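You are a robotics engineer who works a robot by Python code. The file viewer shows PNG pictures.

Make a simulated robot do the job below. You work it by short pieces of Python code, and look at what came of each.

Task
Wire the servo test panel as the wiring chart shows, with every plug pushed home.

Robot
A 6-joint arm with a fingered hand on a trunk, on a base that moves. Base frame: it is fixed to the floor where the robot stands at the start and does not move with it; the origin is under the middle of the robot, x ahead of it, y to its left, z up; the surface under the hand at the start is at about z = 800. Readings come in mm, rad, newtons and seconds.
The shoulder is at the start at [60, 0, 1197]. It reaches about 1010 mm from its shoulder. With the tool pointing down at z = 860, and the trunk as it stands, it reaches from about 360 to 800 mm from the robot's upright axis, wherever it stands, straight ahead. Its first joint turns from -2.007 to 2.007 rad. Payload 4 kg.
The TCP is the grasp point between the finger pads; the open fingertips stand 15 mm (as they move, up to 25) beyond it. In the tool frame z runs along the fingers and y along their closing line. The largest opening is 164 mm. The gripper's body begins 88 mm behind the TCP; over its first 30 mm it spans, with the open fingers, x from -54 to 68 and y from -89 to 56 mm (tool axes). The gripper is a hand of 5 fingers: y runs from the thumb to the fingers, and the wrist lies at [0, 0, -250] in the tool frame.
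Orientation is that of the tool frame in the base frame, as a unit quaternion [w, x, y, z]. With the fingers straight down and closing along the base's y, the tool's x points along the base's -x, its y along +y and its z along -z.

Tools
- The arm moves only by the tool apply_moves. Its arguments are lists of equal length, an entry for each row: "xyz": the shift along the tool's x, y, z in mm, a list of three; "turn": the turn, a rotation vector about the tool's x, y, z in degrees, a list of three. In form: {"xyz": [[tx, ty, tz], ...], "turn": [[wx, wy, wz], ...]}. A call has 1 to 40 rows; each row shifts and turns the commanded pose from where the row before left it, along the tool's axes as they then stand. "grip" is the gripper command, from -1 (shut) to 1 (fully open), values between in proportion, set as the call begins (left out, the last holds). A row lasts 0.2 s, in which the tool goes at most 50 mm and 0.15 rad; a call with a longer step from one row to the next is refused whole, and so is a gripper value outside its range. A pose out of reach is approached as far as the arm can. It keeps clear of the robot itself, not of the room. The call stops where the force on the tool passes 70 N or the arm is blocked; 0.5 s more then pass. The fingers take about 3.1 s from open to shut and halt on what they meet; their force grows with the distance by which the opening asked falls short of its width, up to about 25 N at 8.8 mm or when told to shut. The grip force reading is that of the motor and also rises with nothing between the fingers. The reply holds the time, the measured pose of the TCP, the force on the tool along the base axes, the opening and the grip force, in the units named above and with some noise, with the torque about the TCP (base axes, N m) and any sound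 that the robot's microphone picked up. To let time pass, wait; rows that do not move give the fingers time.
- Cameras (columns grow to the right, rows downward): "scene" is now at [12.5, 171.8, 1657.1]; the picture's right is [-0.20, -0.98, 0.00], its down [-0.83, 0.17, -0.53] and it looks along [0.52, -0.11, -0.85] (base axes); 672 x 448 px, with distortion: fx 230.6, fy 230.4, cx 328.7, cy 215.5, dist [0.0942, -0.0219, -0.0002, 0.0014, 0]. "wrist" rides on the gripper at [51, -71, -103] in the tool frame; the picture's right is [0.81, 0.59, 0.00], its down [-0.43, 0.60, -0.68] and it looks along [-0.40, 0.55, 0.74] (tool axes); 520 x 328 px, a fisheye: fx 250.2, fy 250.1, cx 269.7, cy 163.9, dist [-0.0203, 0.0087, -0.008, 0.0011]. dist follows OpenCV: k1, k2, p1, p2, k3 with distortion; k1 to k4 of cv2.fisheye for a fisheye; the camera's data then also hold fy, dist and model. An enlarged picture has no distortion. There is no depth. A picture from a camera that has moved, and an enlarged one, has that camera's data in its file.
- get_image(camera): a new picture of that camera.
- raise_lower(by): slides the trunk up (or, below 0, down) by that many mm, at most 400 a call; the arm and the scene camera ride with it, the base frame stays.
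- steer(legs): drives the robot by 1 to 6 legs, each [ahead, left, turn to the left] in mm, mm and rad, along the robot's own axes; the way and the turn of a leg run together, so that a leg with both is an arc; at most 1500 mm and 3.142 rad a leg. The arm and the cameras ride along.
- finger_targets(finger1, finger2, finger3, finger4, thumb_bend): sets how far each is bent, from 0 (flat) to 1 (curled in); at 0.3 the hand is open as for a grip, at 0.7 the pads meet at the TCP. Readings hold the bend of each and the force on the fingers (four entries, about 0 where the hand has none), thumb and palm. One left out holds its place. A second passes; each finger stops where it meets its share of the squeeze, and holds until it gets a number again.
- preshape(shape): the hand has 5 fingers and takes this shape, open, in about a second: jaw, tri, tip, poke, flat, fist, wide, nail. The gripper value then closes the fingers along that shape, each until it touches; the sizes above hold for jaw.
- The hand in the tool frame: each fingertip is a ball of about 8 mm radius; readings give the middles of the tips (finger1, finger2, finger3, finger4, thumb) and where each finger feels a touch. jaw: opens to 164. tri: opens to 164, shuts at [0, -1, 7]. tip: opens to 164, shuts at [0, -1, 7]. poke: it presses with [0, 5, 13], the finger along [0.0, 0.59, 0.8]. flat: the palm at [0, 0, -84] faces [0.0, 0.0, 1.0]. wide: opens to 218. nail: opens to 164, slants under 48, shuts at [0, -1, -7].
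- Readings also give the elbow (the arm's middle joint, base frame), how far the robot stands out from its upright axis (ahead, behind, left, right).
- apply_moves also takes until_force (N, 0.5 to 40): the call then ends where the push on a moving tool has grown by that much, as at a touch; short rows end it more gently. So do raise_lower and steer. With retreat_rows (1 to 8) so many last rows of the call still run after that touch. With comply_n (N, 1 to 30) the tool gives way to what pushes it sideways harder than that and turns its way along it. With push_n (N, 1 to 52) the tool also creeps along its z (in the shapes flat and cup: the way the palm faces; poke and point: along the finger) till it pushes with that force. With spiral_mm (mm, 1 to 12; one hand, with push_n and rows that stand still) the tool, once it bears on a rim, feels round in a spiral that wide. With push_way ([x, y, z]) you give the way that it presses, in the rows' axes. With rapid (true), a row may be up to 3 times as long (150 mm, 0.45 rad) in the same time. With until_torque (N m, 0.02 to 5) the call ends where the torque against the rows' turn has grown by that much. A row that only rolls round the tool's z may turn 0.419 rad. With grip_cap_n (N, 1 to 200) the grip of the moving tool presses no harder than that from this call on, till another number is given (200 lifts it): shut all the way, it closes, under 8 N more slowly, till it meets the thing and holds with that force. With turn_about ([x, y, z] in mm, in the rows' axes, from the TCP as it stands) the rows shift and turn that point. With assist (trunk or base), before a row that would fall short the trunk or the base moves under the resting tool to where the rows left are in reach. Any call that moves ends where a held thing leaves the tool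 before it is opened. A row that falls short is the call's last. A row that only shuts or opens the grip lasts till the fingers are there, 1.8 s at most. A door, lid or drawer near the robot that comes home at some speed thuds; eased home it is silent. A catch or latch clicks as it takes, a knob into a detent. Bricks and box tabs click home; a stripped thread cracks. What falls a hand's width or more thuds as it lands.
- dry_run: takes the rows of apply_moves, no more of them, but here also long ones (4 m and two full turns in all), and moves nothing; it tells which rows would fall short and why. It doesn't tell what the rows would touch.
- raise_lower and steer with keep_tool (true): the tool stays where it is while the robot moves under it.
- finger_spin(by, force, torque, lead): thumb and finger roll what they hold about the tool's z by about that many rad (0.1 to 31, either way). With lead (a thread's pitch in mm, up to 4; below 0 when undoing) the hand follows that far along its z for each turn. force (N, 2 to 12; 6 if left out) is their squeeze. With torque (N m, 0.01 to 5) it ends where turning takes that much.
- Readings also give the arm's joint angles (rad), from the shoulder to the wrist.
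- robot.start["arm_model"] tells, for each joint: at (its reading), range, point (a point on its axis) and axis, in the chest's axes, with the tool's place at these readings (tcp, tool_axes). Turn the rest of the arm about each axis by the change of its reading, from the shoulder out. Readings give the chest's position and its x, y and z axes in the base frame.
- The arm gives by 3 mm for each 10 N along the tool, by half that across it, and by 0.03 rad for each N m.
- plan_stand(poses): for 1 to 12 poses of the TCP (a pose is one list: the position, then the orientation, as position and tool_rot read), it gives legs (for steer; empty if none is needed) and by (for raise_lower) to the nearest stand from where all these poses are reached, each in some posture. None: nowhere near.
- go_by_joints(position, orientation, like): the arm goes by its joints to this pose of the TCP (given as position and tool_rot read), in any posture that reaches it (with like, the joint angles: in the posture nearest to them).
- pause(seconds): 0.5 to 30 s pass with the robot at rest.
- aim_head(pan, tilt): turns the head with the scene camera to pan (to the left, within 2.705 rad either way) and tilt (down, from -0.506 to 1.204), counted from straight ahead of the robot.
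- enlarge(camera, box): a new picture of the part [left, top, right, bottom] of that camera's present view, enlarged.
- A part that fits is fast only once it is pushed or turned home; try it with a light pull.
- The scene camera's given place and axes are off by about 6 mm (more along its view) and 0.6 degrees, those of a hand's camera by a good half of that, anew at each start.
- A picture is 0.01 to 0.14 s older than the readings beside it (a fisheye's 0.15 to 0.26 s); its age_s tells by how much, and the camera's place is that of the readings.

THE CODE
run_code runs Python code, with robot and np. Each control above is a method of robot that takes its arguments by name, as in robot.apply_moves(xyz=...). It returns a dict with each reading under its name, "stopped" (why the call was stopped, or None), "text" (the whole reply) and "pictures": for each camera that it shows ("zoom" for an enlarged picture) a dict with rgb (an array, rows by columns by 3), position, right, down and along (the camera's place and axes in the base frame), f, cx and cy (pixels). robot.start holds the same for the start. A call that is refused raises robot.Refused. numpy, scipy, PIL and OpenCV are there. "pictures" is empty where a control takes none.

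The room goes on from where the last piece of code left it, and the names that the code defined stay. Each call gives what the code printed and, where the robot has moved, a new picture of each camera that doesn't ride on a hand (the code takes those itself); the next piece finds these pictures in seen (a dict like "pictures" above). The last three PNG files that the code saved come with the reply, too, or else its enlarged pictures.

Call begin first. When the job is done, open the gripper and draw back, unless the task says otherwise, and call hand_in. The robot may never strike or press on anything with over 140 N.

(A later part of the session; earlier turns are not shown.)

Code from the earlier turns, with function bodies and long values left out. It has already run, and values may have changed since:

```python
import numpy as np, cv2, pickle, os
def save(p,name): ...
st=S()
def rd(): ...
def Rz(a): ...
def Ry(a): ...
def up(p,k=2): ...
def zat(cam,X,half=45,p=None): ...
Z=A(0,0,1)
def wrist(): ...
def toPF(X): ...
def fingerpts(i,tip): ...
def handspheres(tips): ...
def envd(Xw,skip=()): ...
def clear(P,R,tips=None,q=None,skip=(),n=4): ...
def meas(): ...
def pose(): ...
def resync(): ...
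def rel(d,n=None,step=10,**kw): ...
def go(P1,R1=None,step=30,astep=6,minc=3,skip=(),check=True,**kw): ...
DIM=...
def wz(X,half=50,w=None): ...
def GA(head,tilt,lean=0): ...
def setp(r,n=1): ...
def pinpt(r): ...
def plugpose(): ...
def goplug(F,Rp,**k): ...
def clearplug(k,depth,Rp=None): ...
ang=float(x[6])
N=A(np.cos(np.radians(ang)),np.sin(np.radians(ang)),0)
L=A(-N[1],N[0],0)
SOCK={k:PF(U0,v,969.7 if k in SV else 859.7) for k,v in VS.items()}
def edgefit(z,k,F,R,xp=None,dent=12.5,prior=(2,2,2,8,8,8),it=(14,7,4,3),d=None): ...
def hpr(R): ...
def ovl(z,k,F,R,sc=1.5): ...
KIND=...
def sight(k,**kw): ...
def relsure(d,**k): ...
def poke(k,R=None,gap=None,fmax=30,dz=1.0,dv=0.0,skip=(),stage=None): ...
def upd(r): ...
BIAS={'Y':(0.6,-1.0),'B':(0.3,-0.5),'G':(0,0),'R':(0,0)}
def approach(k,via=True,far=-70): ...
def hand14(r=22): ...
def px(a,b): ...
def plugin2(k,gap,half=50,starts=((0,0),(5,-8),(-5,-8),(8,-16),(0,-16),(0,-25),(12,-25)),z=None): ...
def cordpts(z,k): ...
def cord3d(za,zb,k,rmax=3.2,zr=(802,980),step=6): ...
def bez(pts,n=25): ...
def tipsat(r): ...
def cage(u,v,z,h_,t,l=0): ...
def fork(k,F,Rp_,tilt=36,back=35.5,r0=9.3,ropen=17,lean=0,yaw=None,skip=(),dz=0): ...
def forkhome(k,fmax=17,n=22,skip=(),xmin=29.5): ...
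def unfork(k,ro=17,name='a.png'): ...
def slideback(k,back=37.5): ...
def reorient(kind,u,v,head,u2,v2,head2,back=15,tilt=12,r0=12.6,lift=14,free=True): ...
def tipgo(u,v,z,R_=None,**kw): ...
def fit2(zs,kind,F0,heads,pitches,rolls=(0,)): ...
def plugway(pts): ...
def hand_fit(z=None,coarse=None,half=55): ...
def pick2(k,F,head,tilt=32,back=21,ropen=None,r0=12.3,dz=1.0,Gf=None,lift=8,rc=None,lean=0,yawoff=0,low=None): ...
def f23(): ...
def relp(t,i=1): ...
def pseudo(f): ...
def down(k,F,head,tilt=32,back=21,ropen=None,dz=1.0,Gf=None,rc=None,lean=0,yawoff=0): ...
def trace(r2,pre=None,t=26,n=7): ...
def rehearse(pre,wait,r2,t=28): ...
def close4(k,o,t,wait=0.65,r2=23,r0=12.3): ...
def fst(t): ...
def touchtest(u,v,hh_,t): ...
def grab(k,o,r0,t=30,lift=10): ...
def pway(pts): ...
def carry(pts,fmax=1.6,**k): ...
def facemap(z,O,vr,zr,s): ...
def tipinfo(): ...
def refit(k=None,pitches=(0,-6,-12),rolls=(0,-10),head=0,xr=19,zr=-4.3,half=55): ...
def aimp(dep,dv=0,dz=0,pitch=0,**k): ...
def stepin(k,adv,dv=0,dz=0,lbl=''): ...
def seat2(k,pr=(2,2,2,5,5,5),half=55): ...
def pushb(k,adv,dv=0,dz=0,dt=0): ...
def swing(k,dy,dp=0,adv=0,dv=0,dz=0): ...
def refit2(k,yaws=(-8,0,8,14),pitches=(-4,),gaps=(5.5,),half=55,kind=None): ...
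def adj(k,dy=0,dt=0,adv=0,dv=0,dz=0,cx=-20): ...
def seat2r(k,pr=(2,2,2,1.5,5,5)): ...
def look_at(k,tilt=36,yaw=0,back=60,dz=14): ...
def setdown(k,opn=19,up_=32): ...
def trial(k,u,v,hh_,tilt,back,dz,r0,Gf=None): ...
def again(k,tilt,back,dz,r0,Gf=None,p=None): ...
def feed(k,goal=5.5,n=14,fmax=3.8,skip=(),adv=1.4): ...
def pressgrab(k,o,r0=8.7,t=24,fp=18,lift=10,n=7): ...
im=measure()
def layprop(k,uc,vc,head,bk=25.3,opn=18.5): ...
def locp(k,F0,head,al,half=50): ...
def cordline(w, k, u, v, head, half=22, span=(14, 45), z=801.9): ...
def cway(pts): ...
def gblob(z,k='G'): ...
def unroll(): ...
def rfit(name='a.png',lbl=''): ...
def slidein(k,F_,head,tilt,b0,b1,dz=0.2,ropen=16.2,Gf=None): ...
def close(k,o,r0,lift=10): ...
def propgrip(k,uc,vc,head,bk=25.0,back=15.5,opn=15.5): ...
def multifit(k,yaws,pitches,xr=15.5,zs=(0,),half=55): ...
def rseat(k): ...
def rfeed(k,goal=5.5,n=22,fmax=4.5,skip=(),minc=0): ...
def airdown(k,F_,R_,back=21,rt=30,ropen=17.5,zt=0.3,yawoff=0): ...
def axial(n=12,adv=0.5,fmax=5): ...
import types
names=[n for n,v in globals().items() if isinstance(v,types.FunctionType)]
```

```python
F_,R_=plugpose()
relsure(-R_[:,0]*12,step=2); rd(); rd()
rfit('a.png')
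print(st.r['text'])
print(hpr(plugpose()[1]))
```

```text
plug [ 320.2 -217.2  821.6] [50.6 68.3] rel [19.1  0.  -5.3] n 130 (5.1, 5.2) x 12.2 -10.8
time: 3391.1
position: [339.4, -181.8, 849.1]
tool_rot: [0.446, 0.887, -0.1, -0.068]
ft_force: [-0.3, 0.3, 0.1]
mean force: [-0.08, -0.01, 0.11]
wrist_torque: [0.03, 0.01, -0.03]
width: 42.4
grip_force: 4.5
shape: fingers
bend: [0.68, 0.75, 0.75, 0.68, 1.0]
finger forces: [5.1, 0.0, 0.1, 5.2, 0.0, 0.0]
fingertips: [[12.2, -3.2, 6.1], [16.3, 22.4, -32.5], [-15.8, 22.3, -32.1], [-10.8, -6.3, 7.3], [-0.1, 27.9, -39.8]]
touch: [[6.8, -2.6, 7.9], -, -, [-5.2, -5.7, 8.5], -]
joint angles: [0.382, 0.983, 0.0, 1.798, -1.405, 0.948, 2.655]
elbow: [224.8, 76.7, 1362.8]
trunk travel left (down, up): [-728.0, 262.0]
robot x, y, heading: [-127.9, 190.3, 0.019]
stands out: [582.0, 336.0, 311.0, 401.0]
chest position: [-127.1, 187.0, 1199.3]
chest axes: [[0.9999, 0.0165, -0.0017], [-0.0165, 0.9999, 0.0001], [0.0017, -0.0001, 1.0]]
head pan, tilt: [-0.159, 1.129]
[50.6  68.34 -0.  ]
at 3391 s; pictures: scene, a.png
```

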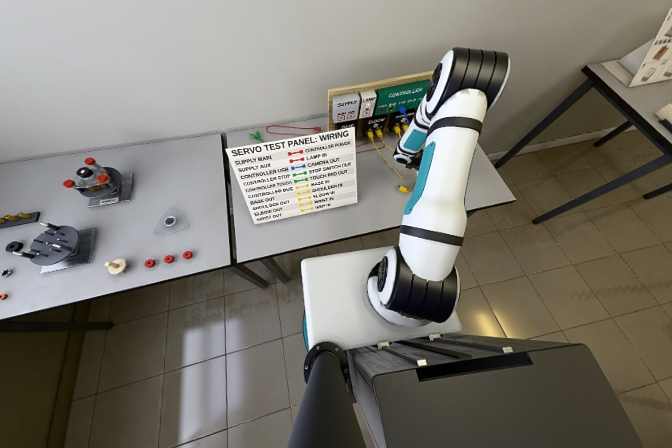

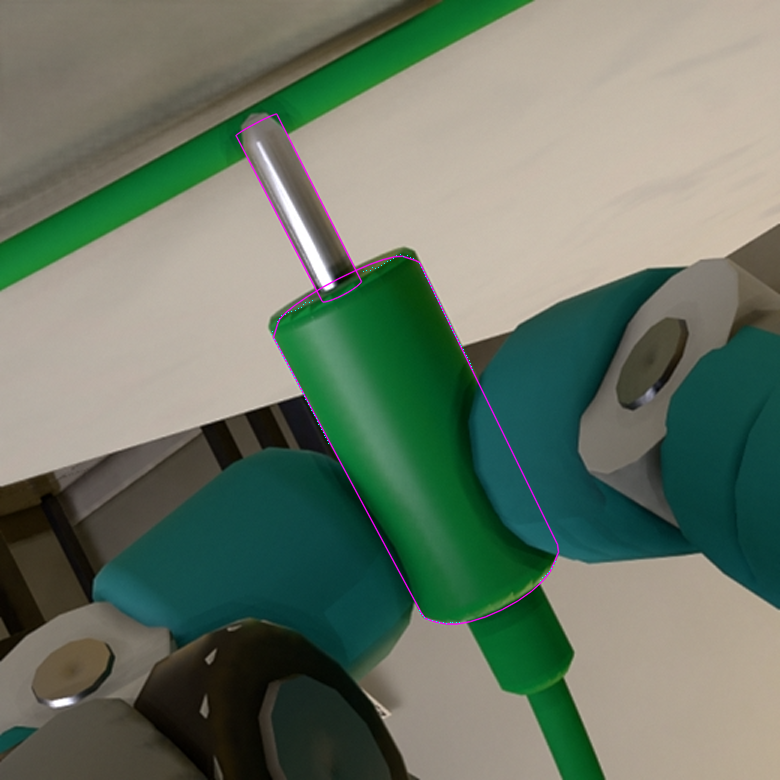

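```python
for f in (propgrip,carry,pway,multifit,unroll,setdown,down,airdown): 
    print('=====',f.__name__); 
    try: print(pseudo(f))
    except Exception as e: print(e)
print(np.round(st.Rh,2), np.round(st.Fh,1))
```

```text
===== propgrip
  swap
  hd head ()1 =>a np .degrees|self np .arctan|self 4.0 bk / ()1 ()1 =>al Rz ang head + ()1 Ry al ()1 @ =>Rp
  PF uc, vc TZ DIM k [] 'H' [] 2 / + 1.2 - ()3 a, bk * + =>F0
  goplug F0 Z 9 * + Rp 10 3 0 ('step', 'astep', 'minc') ()5 rd ()0 rfit None ()1
  quiet goplug F0 Z 3.0 * + Rp 3 False ('step', 'check') ()5
  quiet rel Z neg 3.0 * 0.8 0.9 ('step', 'until_force') ()4 rd ()0 rfit None 'down' ()2
  st .rel 0 [] =>x0 plugpose ()0 unpack_s =>Fp, Rp_
  setp opn ()1 relsure a, x0 back - * 2 0 ('n', 'filt') ()3
  quiet rel Z neg 9 * 0.8 1.5 ('step', 'until_force') ()4 relsure Z 0.3 * 1 0 ('n', 'filt') ()3 rd ()0
  wz Fp, a 14 * - 55 ()2 =>z edgefit z, k Fp, Rp_ (5, 3, 2, 0.01, 6, 8) ('prior',) ()5 unpack_s =>F1 =>R1 =>inf pose ()0 unpack_s =>P =>R
  print 'caged' np .round|self R1 .T F1 P R pinpt 13.6 ()1 @ + - @ 1 ()2 hpr R1 ()1 inf 'n' [] pf ()0 tipsw ()0 get_iter x swap lis0 swap get_iter for_iter =>x round toPF x ()1 2 [] TZ - 1 ()2 list_app J end_for swap =>x ()6 save ovl z, k F1 R1 ()4 'a.png' ()2 F1 R1 tup2 ret  swap =>x reraise
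===== carry
  pts get_iter for_iter =>p end_for
  runway pway p lis1 ()1 tup1 12 4 ('step', 'astep') con2 k dict_mer ()1 rd ()0
  toPF st .r 'mean force' [] ()1 =>f print p 'F' np .round|self f 1 ()2 pf ()0 ()4
  np .linalg .norm|self f ()1 fmax bool(>) JT min pf ()0 ()1 1.5 bool(<) JT J ret False
  ret True
===== pway
  swap
  pose ()0 lis1 pts get_iter u v z h_ p swap lis0 swap get_iter for_iter unpack_s =>u, v =>z, h_ =>p holdpose PF u, v z ()3 Rz ang h_ + ()1 Ry p ()1 @ st .Fh st .Rh ()4 list_app J end_for swap =>p =>h_ =>z =>v =>u + ret  swap =>p =>h_ =>z =>v =>u reraise
===== multifit
  pose ()0 unpack_s =>P, R P, R pinpt 13.6 ()1 @ + =>pin wz pin Rz ang yaws 0 [] + ()1 A 4 0 0 ()3 @ + half ()2 =>z lis0 =>out
  yaws get_iter for_iter =>y end_for
  pitches get_iter for_iter =>p end_for J
  zs get_iter for_iter =>zz end_for J
  Rz ang y + ()1 Ry p ()1 @ =>Rp edgefit z, k pin, Rp A xr 0 zz ()3 @ + Rp (5, 3, 3, 0.01, 8, 8) ('prior',) ()5 unpack_s =>F_ =>R_ =>inf
  print y, p zz '->' np .round|self hpr R_ ()1 None 2 binary_s 1 ()2 np .round|self R_ .T F_, pin - @ 1 ()2 inf 'n' [] inf 'rms' [] ()8 out .append|self inf 'n' [] 1500 inf 'rms' [] * - len out ()1 F_ R_ tup4 ()1 J
  max out ()1 unpack_s =>_ =>F_ =>R_ save ovl z, k F_ R_ ()4 'a.png' ()2 F_ R_ tup2 ret 
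===== unroll
  pose ()0 unpack_s =>P, R R st .Rh @ =>Rp_ hpr Rp_ ()1 =>e, R .T Rz ang e 0 [] + ()1 Ry e 1 [] ()1 @ @ st =>Rh ret None
===== setdown
  plugpose ()0 unpack_s =>Fp, Rp_ toPF Fp, Rp_ None None sli2 0 tup2 [] 14 * - ()1 2 [] TZ DIM k [] 'H' [] 2 / + - =>z
  z 5 bool(>) JF quiet rel Z neg z 4 - * 4 ('step',) ()3
  quiet rel Z neg 9 * 1.0 1.2 ('step', 'until_force') ()4
  plugpose ()0 unpack_s =>Fp, Rp_ setp opn ()1 relsure Z up_ * 12 ('step',) ()2 rd ()0
  toPF Fp ()1 hpr Rp_ ()1 0 [] tup2 ret 
===== down
  swap
  Gf copy to_bool JT GA =>Gf, rc copy to_bool JT RC k [] =>rc, ropen copy to_bool JT rc 3.6 + =>ropen
  hd head ()1 =>a, Gf head, yawoff + tilt, lean ()3 =>Rg
  A F ()1 a, back * - =>G TZ 10.5 + G 2 =>
  setp ropen ()1
  G, Rg pinpt rc ()1 @ - =>Pg
  go Pg Z 22 * + Rg ()2 quiet go Pg Z 4.5 * + Rg False 5 4 ('check', 'step', 'until_force') ()6
  quiet rel Z neg 10 * 0.8 1.5 ('step', 'until_force') ()4
  tipsw ()0 get_iter t swap lis0 swap get_iter for_iter =>t toPF t ()1 2 [] list_app J end_for swap =>t 0 4 3 sli3 [] =>zs print 'touch z' np .round|self zs 1 ()2 pf ()0 ' ' ('end',) ()4 swap =>t reraise
  min zs ()1 TZ 12.8 + bool(>) JF print 'stands on something' ()1 ret None
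  relsure Z 1.5 * ()1 rd ()0
  wz A F ()1 a 10 * - 55 ()2 =>z z st =>z0
  edgefit z k, F Rz ang head + ()1 (3, 3, 1.5, 1, 3, 4) ('prior',) ()5 unpack_s =>F_ =>R_ =>inf
  pose ()0 unpack_s =>P =>R R_ .T F_ P R pinpt rc ()1 @ + - @ =>d print 'pre' d inf 'n' [] inf 'rms' [] ()4
  inf 'n' [] 70 bool(<) JT np .linalg .norm|self F_ F - ()1 5 bool(>) JF
  A F ()1 =>F_ Rz ang head + ()1 =>R_ np .zeros|self 3 ()1 =>c J
  a np .clip|self d 0 [] back - -3 3 ()3 * np .cross|self Z a ()2 np .clip|self d 1 [] 0.5 - -2 2 ()3 * + =>c
  relsure c Z dz 1.5 - * + 2 0 ('n', 'filt') ()3
  F_ R_ tup2 ret 
===== airdown
  hpr R_ ()1 =>e GA e 0 [] yawoff + rt, e 1 [] - ()2 =>Rg, F_ R_ None None sli2 0 tup2 [] back * - =>G
  setp ropen ()1 G, Rg pinpt 13.0 ()1 @ - =>Pg
  go Pg Z 24 * + Rg ()2 quiet go Pg Z 5 * + Rg 4 False 2.5 ('step', 'check', 'until_force') ()6 rd ()0
  range 2 ()1 get_iter for_iter =>it end_for
  wz F_, R_ None None sli2 0 tup2 [] 14 * - 55 ()2 =>z edgefit z, k F_, R_ (3, 3, 3, 0.01, 5, 5) ('prior',) ()5 unpack_s =>F1, R1 =>inf pose ()0 unpack_s =>P =>R
  R1 .T F1 P R pinpt 13.0 ()1 @ + - @ =>d print 'pre' np .round|self d 1 ()2 np .round|self hpr R1 ()1 None 2 binary_s 1 ()2 inf 'n' [] pf ()0 ()5
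  inf 'n' [] 80 bool(<) JT np .linalg .norm|self F1, F_ - ()1 7 bool(>) JF save ovl z, k F1, R1 ()4 'a.png' ()2 ret None
  F1, R1 =>R_, F_
  quiet rel R1 A d 0 [] back - d 1 [] 0.4 - d 2 [] zt - ()3 @ 1.0 1.5 ('step', 'until_force') ()4 =>r rd ()0 J
  wz F_, R_ None None sli2 0 tup2 [] 14 * - 55 ()2 =>z edgefit z, k F_, R_ (3, 3, 3, 0.01, 5, 5) ('prior',) ()5 unpack_s =>F1, R1 =>inf pose ()0 unpack_s =>P =>R
  print 'at' np .round|self R1 .T F1 P R pinpt 13.0 ()1 @ + - @ 1 ()2 np .round|self hpr R1 ()1 None 2 binary_s 1 ()2 inf 'n' [] pf ()0 st .r 'mean force' [] ()6 save ovl z, k F1, R1 ()4 'a.png' ()2 F1, R1 tup2 ret 
[[ 0.16 -0.94  0.3 ]
 [-0.95 -0.23 -0.21]
 [ 0.27 -0.25 -0.93]] [  2.1 -21.8  16.7]
at 3391 s; pictures: none, as the robot has not moved
```

```python
ok=carry([(322,-214,824,52,50),(326,-208,822,55,28),(330,-200,820,58,8)])
rfit('a.png')
w=wrist(); save(up(w,2),'b.png') if False else None
from PIL import Image
Image.fromarray(w['rgb']).resize((1040,656),Image.LANCZOS).save('b.png')
print(st.r['joint angles'])
```

```text
(322, -214, 824, 52, 50) F [ 0.3 -0.3  0. ] (5.1, 5.1)
(326, -208, 822, 55, 28) F [-0.1  0.3 -0.2] (4.9, 4.9)
(330, -200, 820, 58, 8) F [-0.2  0.3 -0.2] (4.6, 4.6)
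 plug [ 330.4 -198.8  820. ] [58.7 13.9] rel [20.7  0.  -2.9] n 119 (4.6, 4.6) x 12.2 -10.8
[0.857, 0.813, 0.0, 1.845, 0.644, 0.372, 0.377]
at 3398 s; pictures: scene, a.png, b.png
```

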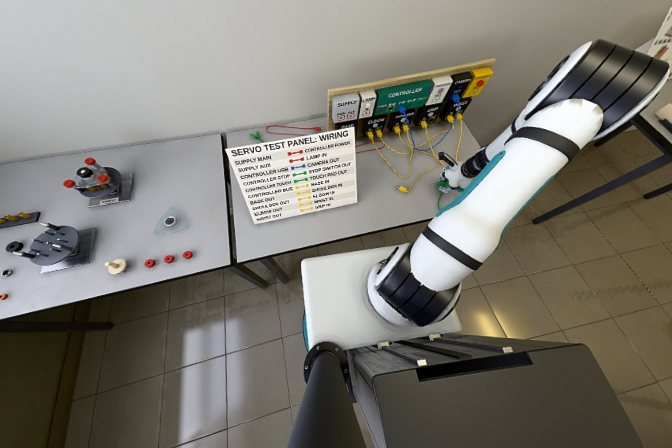

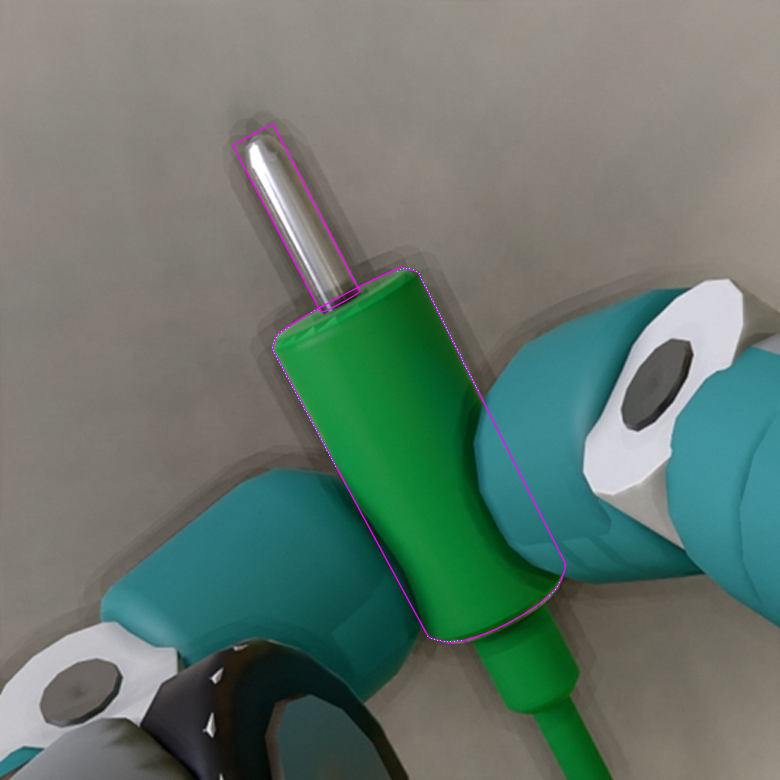

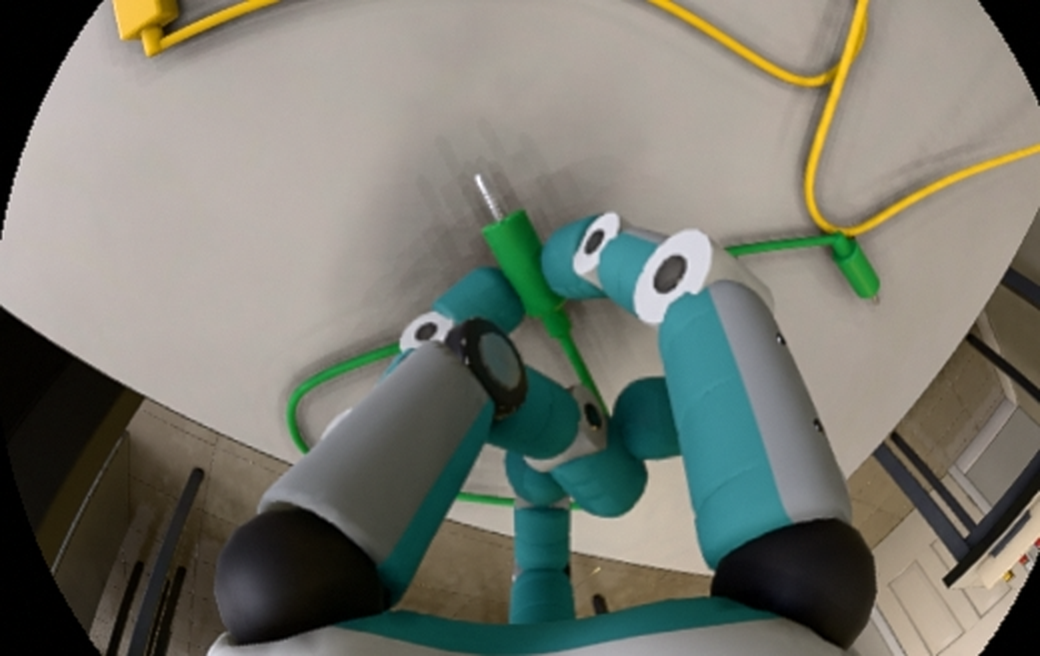

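```python
print(np.round(st.Rh,2), np.round(st.Fh,1))
for k in ('TP','TOUCH','STOP','SS'):
    print(k,[clearplug(k,d) for d in (0,4,8)])
print(pseudo(envd)); print(pseudo(clear)); print(pseudo(handspheres)); print(pseudo(fingerpts))
```

```text
[[ 0.11 -0.94  0.31]
 [-0.93 -0.21 -0.31]
 [ 0.36 -0.25 -0.9 ]] [  2.1 -23.   16.7]
TP [(0.65, 0.0, [(11.1, 'tp', 'f5l0'), (15.0, 'upper', 'f5l0'), (34.7, 'cam', 'f1l0'), (42.3, 'plugCAM', 'f1l1')]), (0.64, 0.0, [(7.3, 'tp', 'f5l0'), (11.0, 'upper', 'f5l0'), (32.7, 'cam', 'f1l0'), (40.2, 'lower', 'f4l2')]), (0.64, 0.0, [(3.5, 'tp', 'f5l0'), (7.0, 'upper', 'f5l0'), (31.0, 'cam', 'f1l0'), (37.8, 'lower', 'f4l2')])]
TOUCH [(0.49, 0.0, [(15.0, 'upper', 'f5l0'), (19.6, 'plugUSB', 'f4l0'), (31.0, 'tp', 'f1l0'), (42.8, 'lower', 'f4l2')]), (0.49, 0.0, [(11.0, 'upper', 'f5l0'), (17.7, 'plugUSB', 'f4l0'), (28.2, 'tp', 'f1l0'), (40.2, 'lower', 'f4l2')]), (0.48, 0.0, [(7.0, 'upper', 'f5l0'), (16.3, 'plugUSB', 'f4l0'), (25.6, 'tp', 'f1l0'), (37.8, 'lower', 'f4l2')])]
STOP [(0.38, 0.0, [(0.0, 'plugUSB', 'f4l1'), (15.0, 'upper', 'f5l0'), (42.8, 'lower', 'f4l2'), (47.0, 'board', 'f5l0')]), (0.38, 0.0, [(-3.8, 'plugUSB', 'f4l1'), (11.0, 'upper', 'f5l0'), (40.2, 'lower', 'f4l2'), (43.0, 'board', 'f5l0')]), (0.37, 0.0, [(-6.9, 'plugUSB', 'f4l1'), (7.0, 'upper', 'f5l0'), (37.8, 'lower', 'f4l2'), (39.0, 'board', 'f5l0')])]
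SS [(0.17, 7.4, [(3.4, 'stop', 'f5l0'), (15.0, 'upper', 'f5l0'), (19.6, 'plugCAM', 'f4l0'), (27.0, 'cam', 'f4l0')]), (0.17, 9.7, [(-0.3, 'stop', 'f5l0'), (11.0, 'upper', 'f5l0'), (17.7, 'plugCAM', 'f4l0'), (23.3, 'cam', 'f4l0')]), (0.17, 12.0, [(-3.4, 'stop', 'f5l0'), (7.0, 'upper', 'f5l0'), (16.3, 'plugCAM', 'f4l0'), (19.8, 'cam', 'f4l0')])]
  swap swap
  np .stack|self Xw N @ Xw L @ Xw None None sli2 2 tup2 [] lis3 1 ()2 =>X U0 623.0 - =>du vs 'BUS' ()1 68.3 + =>dv, X A du, dv 0 ()3 - =>X
  boxd X (185, -490, 770) (826, 2000, 800) ()3 boxd X (655, -457, 800) (672, 181, 1058) ()3 boxd X (623, -452, 946) (655, 165, 1041) ()3 boxd X (623, -440, 838) (655, 152, 931) ()3 835 X None None sli2 0 tup2 [] - ('table', 'board', 'upper', 'lower', 'wall') con5 =>D
  lis0 (('lamp', 34, 1007, 9), ('tp', -257.6, 1008, 4.5), ('cam', -337.4, 1008, 10.5), ('stop', -417.3, 1008, 12.5)) list_ext (106, -18.5, -143, -267.6, -392.3) get_iter v swap lis0 swap get_iter for_iter =>v 'knob' v 898 7 tup4 list_app J end_for swap =>v + get_iter for_iter unpack_s =>k, v =>zz, pr end_for swap =>v reraise
  boxd X 623 pr - v 11 - zz 11 - tup3 623 v 11 + zz 11 + tup3 ()3 =>d np .minimum|self D .get|self k, d ()2 d ()2 D, k => J
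  np .radians|self 30 ()1 =>a, X A 325 0 800 ()3 - =>c np .stack|self c None None sli2 0 tup2 [] np .cos|self a ()1 * c None None sli2 2 tup2 [] np .sin|self a ()1 * - c None None sli2 1 tup2 [] c None None sli2 0 tup2 [] np .sin|self a ()1 * c None None sli2 2 tup2 [] np .cos|self a ()1 * + lis3 1 ()2 =>Xc
  boxd Xc (-3, 135, 0) (5, 562, 303) ()3 D 'chart' =>
  boxd X (325, 137, 800) (514, 562, 804) ()3 D 'foot' =>
  PLUGGED get_iter for_iter =>k end_for
  toPF SOCK k [] ()1 A du, dv 0 ()3 - =>s, k RECT contains JF (9.5, 6.5) J (6.5, 6.5) unpack_s =>hw =>hh
  boxd X, s A 29 hw hh ()3 - s A 0 hw hh ()3 + ()3 D 'plug' k + => J
  D .items|self ()0 get_iter k v swap map0 swap get_iter for_iter unpack_s =>k, v k, skip contains JT J k, v map_add J end_for swap =>v =>k ret  swap =>v =>k reraise
  swap swap swap
  handspheres tips JN tips J st .r 'fingertips' [] ()1 unpack_s =>C, rad =>nm A P ()1 C, R .T @ + =>X
  q JN
  fk_chest q True ()2 unpack_s =>_, pts np .array|self st .r 'chest axes' [] ()1 .T =>Cx A st .r 'chest position' [] ()1 =>ch
  Cx, pts 5 [] @ ch + =>w, Cx pts 4 [] @ ch + =>f, Cx pts 3 [] @ ch + =>e
  (0.2, 0.4, 0.6, 0.8, 1.0) get_iter t swap lis0 swap get_iter for_iter =>t w, f w - t * + 50 15 t * + tup2 list_app J end_for swap =>t e 85 tup2 lis1 + =>ex swap =>t reraise
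  np .vstack|self X ex get_iter a b swap lis0 swap get_iter for_iter unpack_s =>a =>b a list_app J end_for swap =>b =>a lis2 ()1 =>X np .r_ rad ex get_iter a b swap lis0 swap get_iter for_iter unpack_s =>a =>b b list_app J end_for swap =>b =>a tup2 [] =>rad, nm 'forearm' lis1 len ex ()1 * + =>nm swap =>b =>a reraise swap =>b =>a reraise
  lis0 =>out
  envd X, skip ()2 .items|self ()0 get_iter for_iter unpack_s =>k =>d end_for
  d rad - =>d d .argmin|self ()0 =>j out .append|self round float d j [] ()1 1 ()2 k nm j [] tup3 ()1 J
  sorted out ()1 None n binary_s ret 
  swap swap swap
  lis0 =>out
  range 1 6 ()2 get_iter for_iter =>i end_for
  fingerpts i, tips i 1 - [] ()2 =>p
  enumerate zip p None -1 binary_s p 1 None binary_s ()2 ()1 get_iter for_iter unpack_s =>j unpack_s =>a, b end_for
  np .linspace|self 0 1 j 0 bool(==) JF 7 J 4 ()3 get_iter for_iter =>t, out .append|self a, b a - t * + j 0 bool(==) JF 10 J j 1 bool(==) JF 9 J 8.5 'f' i format_s 'l' j format_s str4 tup3 ()1 J end_for J
  out .append|self edir i ()1 38 * Z -100 * + 18 'palm' tup3 ()1 out .append|self edir i ()1 20 * Z -122 * + 20 'palm' tup3 ()1 J
  range -140 -225 -20 ()3 get_iter for_iter =>z, out .append|self A 0 0 z ()3 36 'neck' tup3 ()1 J end_for
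  out .append|self A 0 0 -250 ()3 55 'wrist' tup3 ()1
  out .append|self A 52 -73 -108 ()3 18 'cam' tup3 ()1 out .append|self A 40 -56 -118 ()3 14 'cam' tup3 ()1
  np .array|self out get_iter o swap lis0 swap get_iter for_iter =>o, o 0 [] list_app J end_for swap =>o ()1 A out get_iter o swap lis0 swap get_iter for_iter =>o, o 1 [] list_app J end_for swap =>o ()1 out get_iter o swap lis0 swap get_iter for_iter =>o, o 2 [] list_app J end_for swap =>o tup3 ret  swap =>o reraise swap =>o reraise swap =>o reraise
  swap
  edir i ()1 =>e A A tip ()1 e @ tip 2 [] ()2 =>t
  A FT get_iter f swap lis0 swap get_iter for_iter =>f np .linalg .norm|self t A f 0 [] ()1 - ()1 list_app J end_for swap =>f ()1 =>d np .argsort|self d ()1 None 2 binary_s =>I 1 d, I [] 0.001 + 2 ** / =>w, w w .sum|self ()0 /= =>w swap =>f reraise
  7 I contains JT 8 I contains JF I None 1 binary_s =>I A 1.0 lis1 ()1 =>w
  sum <fn> zip w, I ()2 get_iter ()0 ()1 =>pip sum <fn> zip w, I ()2 get_iter ()0 ()1 =>dip
  e tup1 <fn> set_func =>f
  f FB ()1 f pip ()1 f dip ()1 A tip ()1 lis4 ret
at 3398 s; pictures: none, as the robot has not moved
```

```python
print(pseudo(sight)); print(pseudo(goplug)); print(pseudo(relsure)); print(pseudo(rel))
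st.sk='TP'; st.T=SOCK['TP'].copy()
ok=carry([(345,-205,850,45,5),(400,-220,900,25,0),(470,-240,950,10,0),(540,-255,970,0,0)])
rfit('a.png')
```

```text
getattr st 'sk' None ()3 k bool(!=) JF k st =>sk SOCK k [] .copy|self ()0 st =>T
  sockobs None 0.6 9 ()3 unpack_s =>w =>ob w 'position' [] =>p toPF st .T SOCK k [] - ()1 =>d0
  ob to_bool JT print 'no sight' ()1 ret None
  d0 ob p tup3 <fn> set_func =>f
  least_squares f d0 'soft_l1' 2 ('loss', 'f_scale') ()4 =>s, s .x st =>d SOCK k [] PF s .x ()0 + st =>T
  print 'sight' s .x 'rms %.2f' f s .x ()1 None -3 binary_s .std|self ()0 0.08 * % ' ' .join|self <fn> ob get_iter ()0 ()1 ()4 s .x ret 
  holdpose F, Rp st .Fh st .Rh ()4 unpack_s =>P, R go P, R tup2 map0 k dict_mer ()1 ret 
  pose ()0 0 [] A d ()1 + =>P1 quiet rel d tup2 map0 k dict_mer ()1 =>r
  r 'stopped' [] to_bool JF 'left the tool' r 'stopped' [] contains JF quiet rel P1 pose ()0 0 [] - tup2 map0 k dict_mer ()1 =>r
  r ret 
  pose ()0 unpack_s =>P, R n copy to_bool JT max 1 int np .ceil|self np .linalg .norm|self d ()1 step / ()1 ()1 ()2 =>n
  send R .T A d ()1 @ n / .tolist|self ()0 lis1 n * lis0 (0, 0, 0) list_ext lis1 n * tup2 map0 kw dict_mer ()1 ret 
(345, -205, 850, 45, 5) F [ 0.1 -0.1 -0.2] (4.5, 4.8)
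(400, -220, 900, 25, 0) F [-0.  -0.1 -0.2] (4.6, 4.7)
(470, -240, 950, 10, 0) F [ 0.2  0.1 -0.1] (4.4, 4.7)
(540, -255, 970, 0, 0) F [-0.  -0.  -0.1] (4.6, 4.6)
 plug [ 539.6 -254.7  969.9] [-0.4  0.1] rel [20.7 -0.  -3.1] n 103 (4.6, 4.6) x 12.2 -10.8
at 3407 s; pictures: scene, a.png
```

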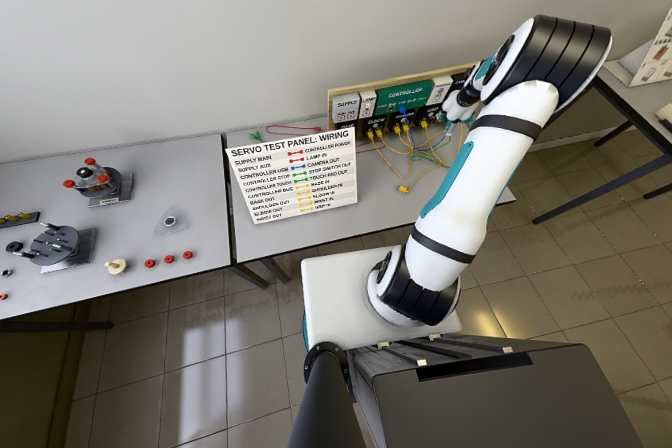

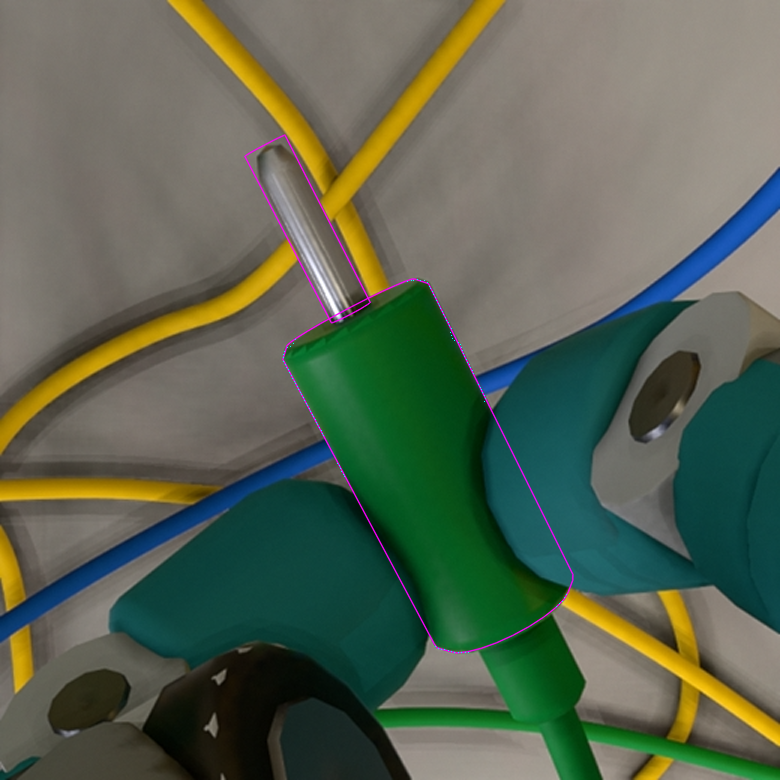

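```python
aimp(-27,step=10); rd(); sight('TP'); rfit(None)
dv,dz=BIAS['G']
aimp(-11,dv,dz,step=6,minc=0); rd(); sight('TP'); rfit(None)
aimp(-3,dv,dz,step=4,minc=0); rd(); print(rseat('TP'))
save(ovl(st.z,st.k,*plugpose()),'a.png')
w=wrist(); Image.fromarray(w['rgb']).resize((1040,656),Image.LANCZOS).save('b.png')
```

```text
sight [0.12 0.46 0.05] rms 0.00 TP
 plug [ 584.3 -255.2  969.4] [-0.3  0.3] rel [20.6  0.  -3.3] n 119 (4.4, 4.6) x 12.2 -10.8
no sight
 plug [ 600.8 -253.9  968.7] [0.1 0.1] rel [20.6  0.  -3.3] n 122 (4.5, 4.7) x 12.2 -10.8
(np.float64(17.14092806655159), array([-3.04,  0.56, -0.79]), array([ 0.05, -0.13, -0.  ]), array([ 0.14, -0.18, -0.04]))
at 3415 s; pictures: scene, a.png, b.png
```

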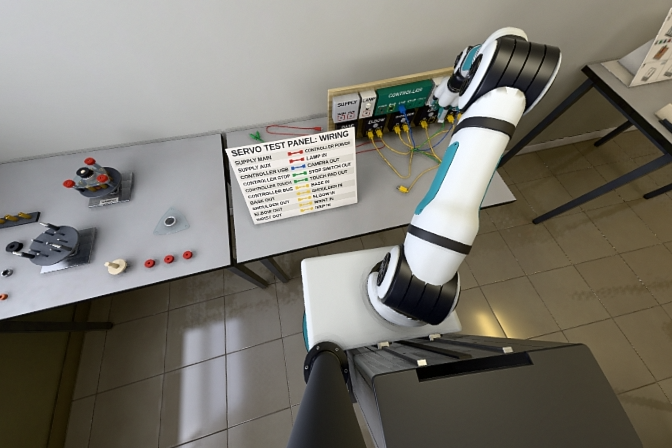

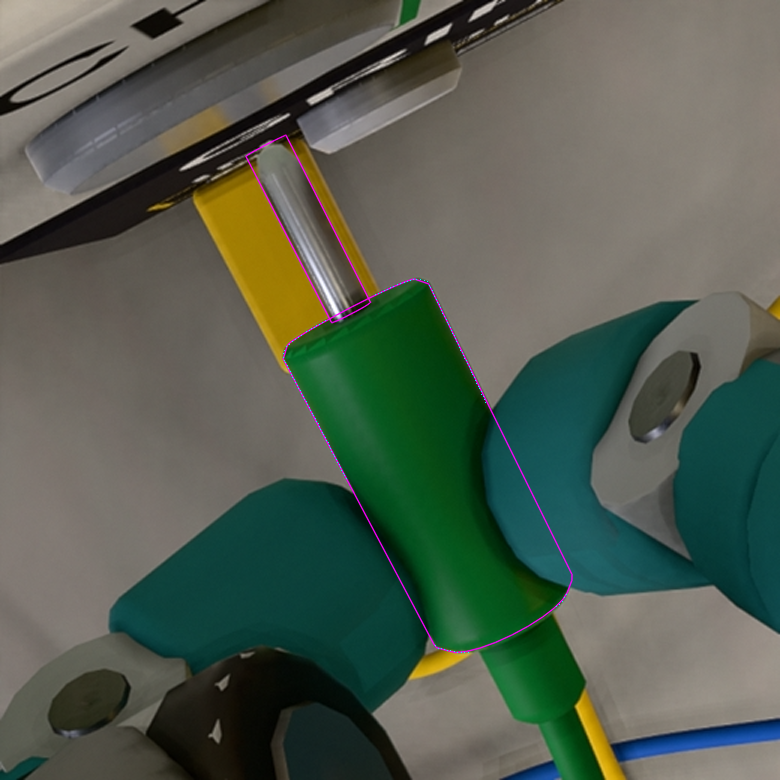

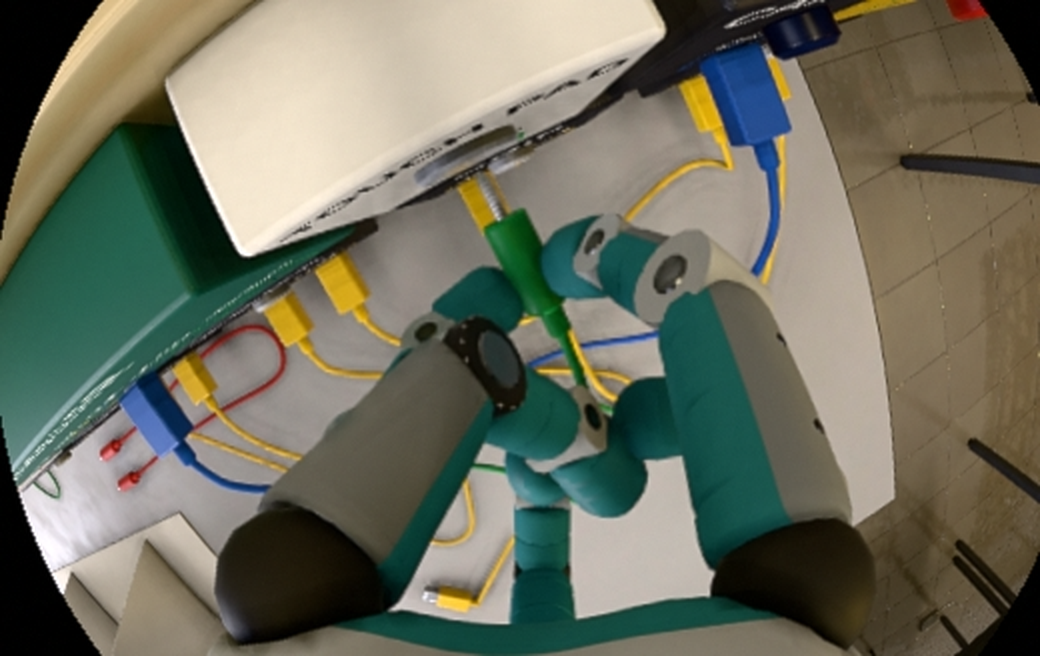

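```python
p=robot.get_image(camera='scene')['pictures']['scene']
print(pseudo(zat))
z=zat('scene',SOCK['TP'],half=16)
print(z['rgb'].shape)
Image.fromarray(z['rgb']).resize((900,int(900*z['rgb'].shape[0]/z['rgb'].shape[1])),Image.LANCZOS).save('a.png')
```

```text
p JNN robot .get_image|self cam ('camera',) ()1 'pictures' [] cam [] =>p
  proj p, X ()2 unpack_s =>u, v p 'rgb' [] .shape None 2 binary_s unpack_s =>H, W half, H * W / =>hy
  min max u, half ()2 W, half - ()2 =>u min max v, hy ()2 H, hy - ()2 =>v
  zoom cam, u half - v, hy - u, half + v, hy + lis4 ()2 ret 
(448, 672, 3)
at 3415 s; pictures: a.png
```

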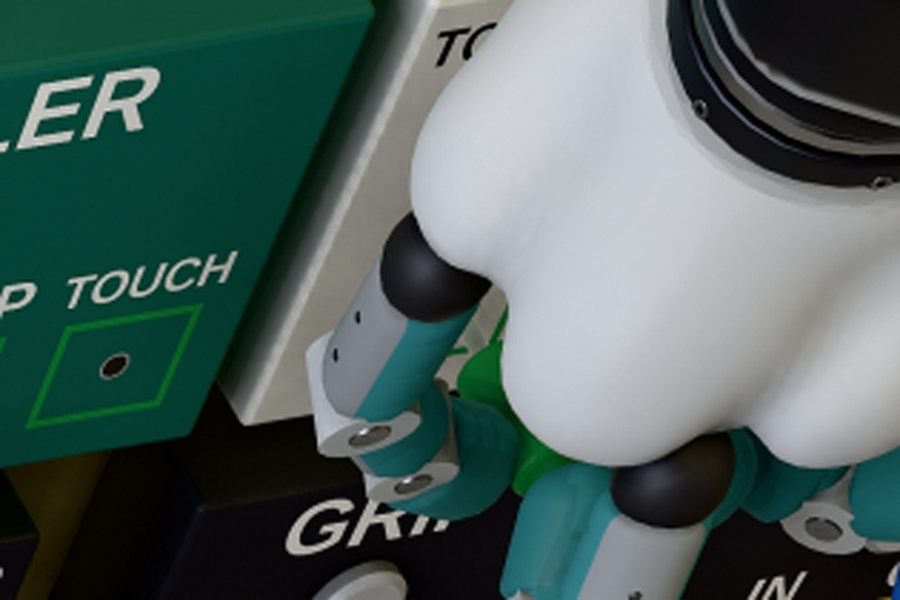

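```python
out=rfeed('TP',goal=6.0,n=22,fmax=4.0)
print(st.r['fingertips'])
```

```text
gap 15.7 tip[-1.6  0.5 -0.8] hp[ 0.  -0.1] rel[20.7  0.  -3.3] n138 F[-0.3 -0.  -0. ] (4.5, 4.5) 
gap 14.1 tip[-0.   0.5 -0.8] hp[ 0.  -0.1] rel[20.7  0.  -3.3] n138 F[ 0.1 -0.  -0.2] (4.5, 4.5) 
gap 13.5 tip[ 0.6  0.5 -0.9] hp[ 0.  -0.1] rel[20.7  0.  -3.4] n138 F[-0.3 -0.2 -0.4] (4.6, 4.6) 
gap 12.9 tip[ 1.2 -0.2 -1.6] hp[-1.2  0.9] rel[20.6 -0.  -3.5] n139 F[ 0.  -0.2 -0.2] (4.4, 4.5) 
gap 12.1 tip[ 2.  -0.1 -1.3] hp[-0.1  0.2] rel[20.7 -0.  -3.1] n134 F[ 0.  -0.2 -0.2] (4.4, 4.6) 
gap 11.4 tip[ 2.7 -0.3 -2.3] hp[-0.4  1.3] rel[20.7 -0.  -3.4] n138 F[ 0.1  0.1 -0.3] (4.4, 4.6) 
gap 10.8 tip[ 3.3 -0.8 -1.7] hp[-1.  -0.3] rel[20.6 -0.  -3.2] n139 F[-0.3  0.1 -0.3] (4.6, 4.6) 
gap 10.2 tip[ 3.9  0.  -1.9] hp[ 0.9 -0.2] rel[20.1 -0.  -3.4] n137 F[-1.9  0.1  0. ] (4.4, 4.6) 
gap 10.0 tip[ 4.1 -0.9 -1.5] hp[-1.3 -0.7] rel[20.9  0.3 -2.9] n136 F[-2.7 -0.  -0.3] (4.5, 4.6) 
gap 9.2 tip[ 4.9 -1.  -1.8] hp[-0.7 -0.1] rel[20.8  0.3 -3.1] n135 F[-2.8 -0.2 -0.1] (4.6, 4.7) 
gap 8.3 tip[ 5.8 -0.9 -1.1] hp[-0.1 -0.9] rel[20.7  0.2 -2.9] n135 F[-2.9  0.5 -0.3] (4.5, 4.7) 
gap 8.0 tip[ 6.1 -1.  -1.2] hp[-0.3 -0.6] rel[20.1 -0.1 -3.5] n135 F[-3.7  0.1 -0.3] (4.7, 4.7) (2.5, 'tp', 'f5l0')
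gap 7.6 tip[ 6.5 -1.6 -1.5] hp[-1.2 -0.6] rel[19.7 -0.2 -3.8] n133 F[-4.   0.2  0.2] (4.7, 4.7) (1.5, 'tp', 'f5l0')
gap 7.7 tip[ 6.3 -1.1 -0.4] hp[-0.1 -6.5] rel[17.5  0.2 -6.4] n118 F[-3.6  0.3 -0.1] (4.5, 5.0) (0.5, 'tp', 'f5l0')
slip
[[12.3, -2.6, 6.3], [16.3, 22.4, -32.5], [-15.8, 22.3, -32.1], [-11.3, -4.2, 6.0], [-0.1, 27.9, -39.8]]
at 3431 s; pictures: scene, a.png
```

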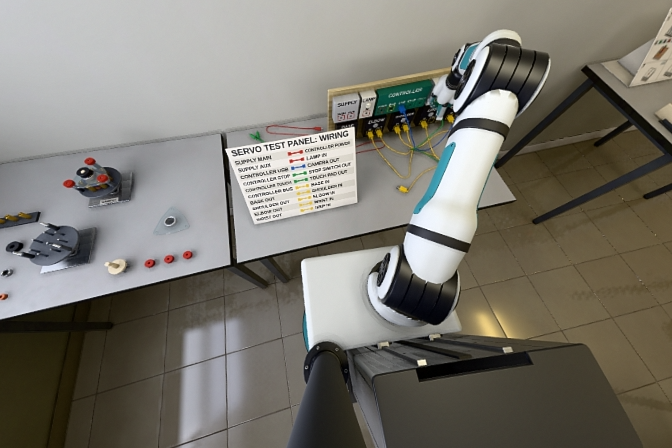

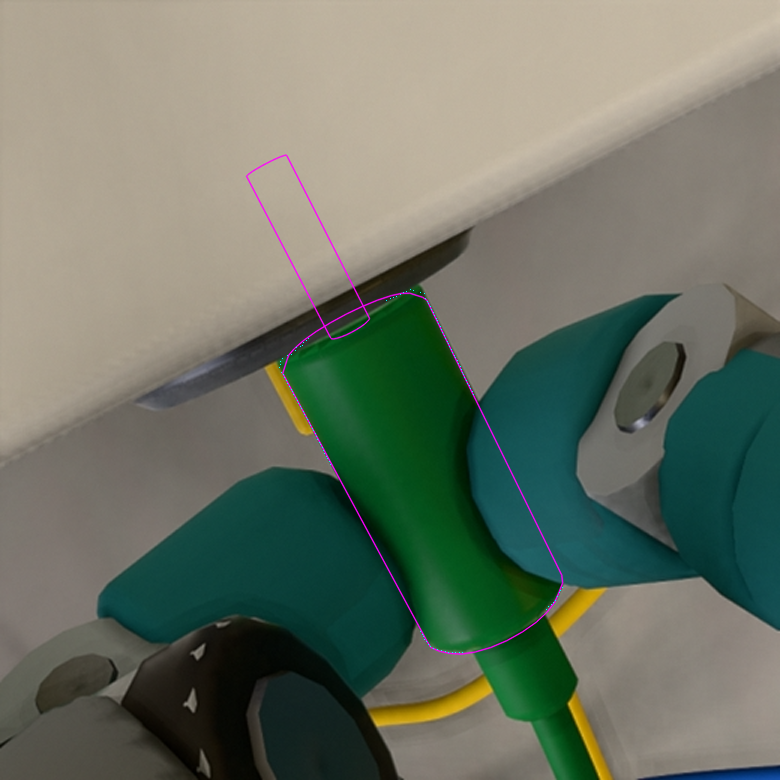

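```python
relsure(-N*1.0,n=2,filt=0)
setp(17); rd()
z=wz(st.T-N*20,55)
Image.fromarray(z['rgb']).save('a.png')
relsure(-N*10+Z*10,step=4); rd(); resync()
print(pseudo(plugin2)); print(pseudo(look_at))
z=wz(st.T-N*20,55)
Image.fromarray(z['rgb']).save('b.png')
```

```text
KIND k [] =>kind DIM kind [] 'Lm' [] =>Lm st .T N Lm, gap - * 0.5 * + L 0.4 * + Z 0.6 * - =>piv, z copy to_bool JT wz st .T N gap 12 + * - half ()2 =>z lis0 =>out
  starts get_iter for_iter unpack_s =>h_, p_ end_for
  Rz ang h_ + ()1 Ry p_ ()1 @ =>R0, piv R0 None None sli2 0 tup2 [] gap, Lm gap - 0.5 * + * - =>F0
  edgefit z, kind F0, R0 (3, 0.7, 0.7, 2, 8, 8) (20, 12, 7, 4, 3) ('prior', 'it') ()6 unpack_s =>F, Rp_ =>inf np .linalg .norm|self F, F0 - ()1 5 < copy to_bool JF inf 'rms' [] 0.06 < =>ok
  out .append|self inf 'n' [] ok * len out ()1 F, Rp_ inf, z 'pts' [] tup6 ()1
  ok to_bool JT J inf 'n' [] 230 bool(>) JT J inf 'rms' [] 0.035 bool(<) JT J J
  max out <fn> ('key',) ()2 unpack_s =>n =>_ =>F, Rp_ =>inf, z 'pts' => print 'in socket: front' toPF F st .T - ()1 'hpr' hpr Rp_ ()1 n inf 'rms' [] ()6
  F, Rp_ ovl z, kind F, Rp_ 1.0 ()5 n tup4 ret 
  GA yaw, tilt ()2 =>R go SOCK k [] N back * - Z dz * + R pinpt 15 ()1 @ - R ()2 rd ()0 resync ()0
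  None st =>sk quiet sight k ()2
  plugin2 k 0.0 ((0, -1), (0, -6), (4, -3), (-4, -3)) ('starts',) ()3 unpack_s =>F_, R_ =>im, n
  F_, R_ im tup3 ret
at 3435 s; pictures: scene, a.png, b.png
```

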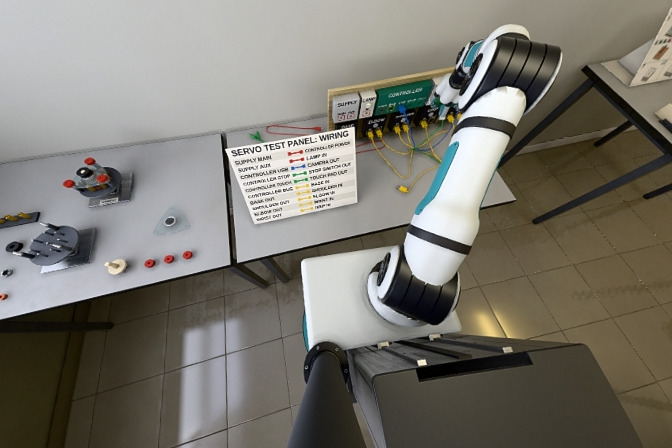

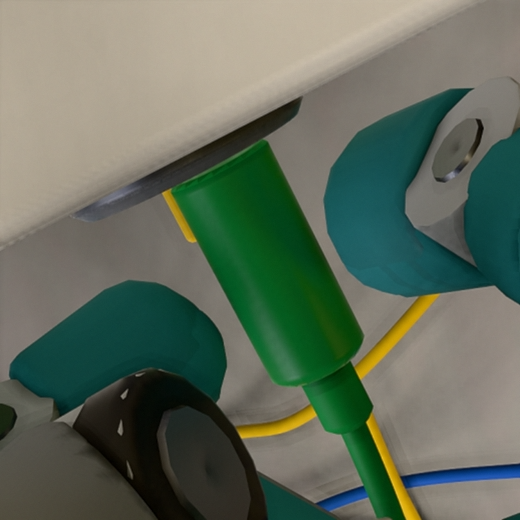

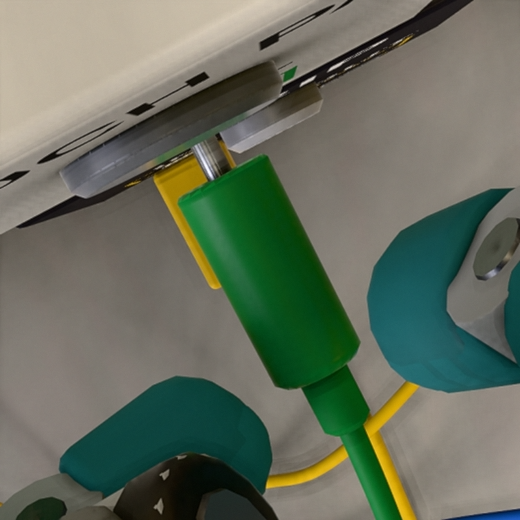

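```python
def rpose(k,gap,half=50,z=None,starts=((0,0),(0,-5),(4,0),(-4,0),(0,5))):
    kind=KIND[k]; Lm=DIM[kind]['Lm']
    piv=st.T+N*(Lm-gap)*0.5+L*BIAS[kind][0]*0.3+Z*BIAS[kind][1]
    z=z or wz(st.T-N*(gap+12),half); out=[]
    for h_,p_ in starts:
        R0=Rz(ang+h_)@Ry(p_); F0=piv-R0[:,0]*(gap+(Lm-gap)*0.5)
        F,Rp_,inf=edgefit(z,kind,F0,R0,prior=(3,1.0,1.0,0.01,8,8),it=(20,12,7,4,3))
        ok=np.linalg.norm(F-F0)<5 and inf['rms']<0.08
        out.append((inf['n']*ok-1000*inf['rms'],len(out),F,Rp_,inf))
    _,_,F,Rp_,inf=max(out,key=lambda o:o[:2])
    e=hpr(Rp_); Rp_=Rz(ang+e[0])@Ry(e[1])
    print('in socket',np.round(toPF(F-st.T),1),np.round(e[:2],1),inf['n'],round(inf['rms'],3))
    return F,Rp_,ovl(z,kind,F,Rp_)
_rpose_old=None
R=GA(0,36); P=st.T-N*48+Z*8-R@pinpt(15)
print(clear(P,R))
go(P,R,step=6,astep=4); rd(); resync(); sight('TP')
F_,Rp_,im=rpose('TP',7.5); save(im,'a.png')
```

```text
[(35.7, 'plugCAM', 'f1l1'), (37.0, 'tp', 'f5l0'), (38.9, 'upper', 'f4l2'), (43.5, 'cam', 'f1l1')]
Traceback (most recent call last):
  File "code345", line 17, in <module>
    go(P,R,step=6,astep=4); rd(); resync(); sight('TP')
    ~~^^^^^^^^^^^^^^^^^^^^
  File "code53", line 45, in send
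    return _send(xyz,turn,**kw)
TypeError: rpose() missing 2 required positional arguments: 'k' and 'gap'
at 3437 s; pictures: scene
```

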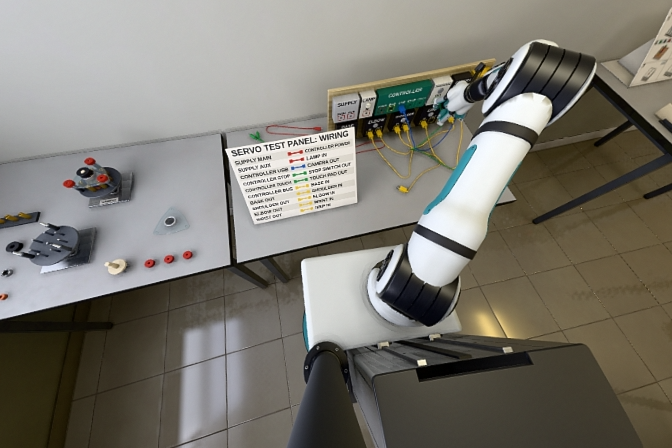

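```python
sockpose=rpose
import gc
old=[o for o in gc.get_objects() if isinstance(o,types.FunctionType) and o.__name__=='rpose' and o.__code__.co_argcount==0]
print(old)
for n in names:
    f=globals().get(n)
    if isinstance(f,types.FunctionType) and 'rpose' in f.__code__.co_names: print('==',n); print(pseudo(f))
print(pseudo(pose)); print(pseudo(meas)); print(pseudo(resync)); print(pseudo(upd))
```

```text
[<function rpose at 0x7fd4d4346520>]
== logcal
  getattr st 'new' False ()3 to_bool JF ret None
  wrist ()0 =>w CAL .append|self rpose ()0 w 'raw' [] 0 [] w 'raw' [] 1 [] tup3 ()1 False st =>new ret None
== meas
  wrist ()0 'tcp' [] unpack_s =>P, R rpose ()0 unpack_s =>P2, R2
  0.65 P * 0.35 P2 * + R tup2 ret 
== collect
  wrist ()0 =>w lis0 =>out
  SOCK .items|self ()0 get_iter for_iter unpack_s =>k, X end_for
  proj w, X ()2 unpack_s =>u, v unit X, w 'position' [] - ()1 =>d
  k PLUGGED contains JT 45 u swap copy bool(<) JF 475 bool(<) JF J J 20 v swap copy bool(<) JF 308 bool(<) JF J J d N @ 0.25 bool(<) JT d, w 'along' [] @ 0.3 bool(<) JF J
  min max 9450.0 np .linalg .norm|self X, w 'position' [] - ()1 / 32 ()2 75 ()2 =>hw
  min max u, hw - 0 ()2 520 2 hw * - ()2 =>u0 min max v, hw - 0 ()2 328 2 hw * - ()2 =>v0
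  zoom 'wrist' u0, v0 u0 2 hw * + v0 2 hw * + lis4 ()2 =>z, X N 3 * 1 abs w 'along' [] N @ ()1 - * + =>X1
  findsock z, X1 10 ('m',) ()3 unpack_s =>Y, c
  c 0.65 bool(>) JT J
  z 'raw' [] unpack_s =>pr =>Rr OBS .append|self name, k pr Rr camR z ()1 unit Y, z 'position' [] - ()1 @ c tup6 ()1 out .append|self k ()1 J
  pose ()0 rpose ()0 w 'raw' [] tup3 POSES name => print name, out ()2 ret None
  getattr st 'cmd' None ()3 JNN meas ()0 st =>cmd
  st .cmd 0 [] .copy|self ()0 st .cmd 1 [] .copy|self ()0 tup2 ret 
  wrist ()0 'tcp' [] unpack_s =>P, R rpose ()0 unpack_s =>P2, R2
  0.65 P * 0.35 P2 * + R tup2 ret 
  None st =>cmd pose ()0 ret 
  'position' r contains JF
  r st =>r
  'heard' r contains JF SND .append|self r 'time' [] r 'heard' [] tup2 ()1 True st =>snd print '!! heard' r 'heard' [] r 'time' [] ()3
  r ret
at 3437 s; pictures: none, as the robot has not moved
```

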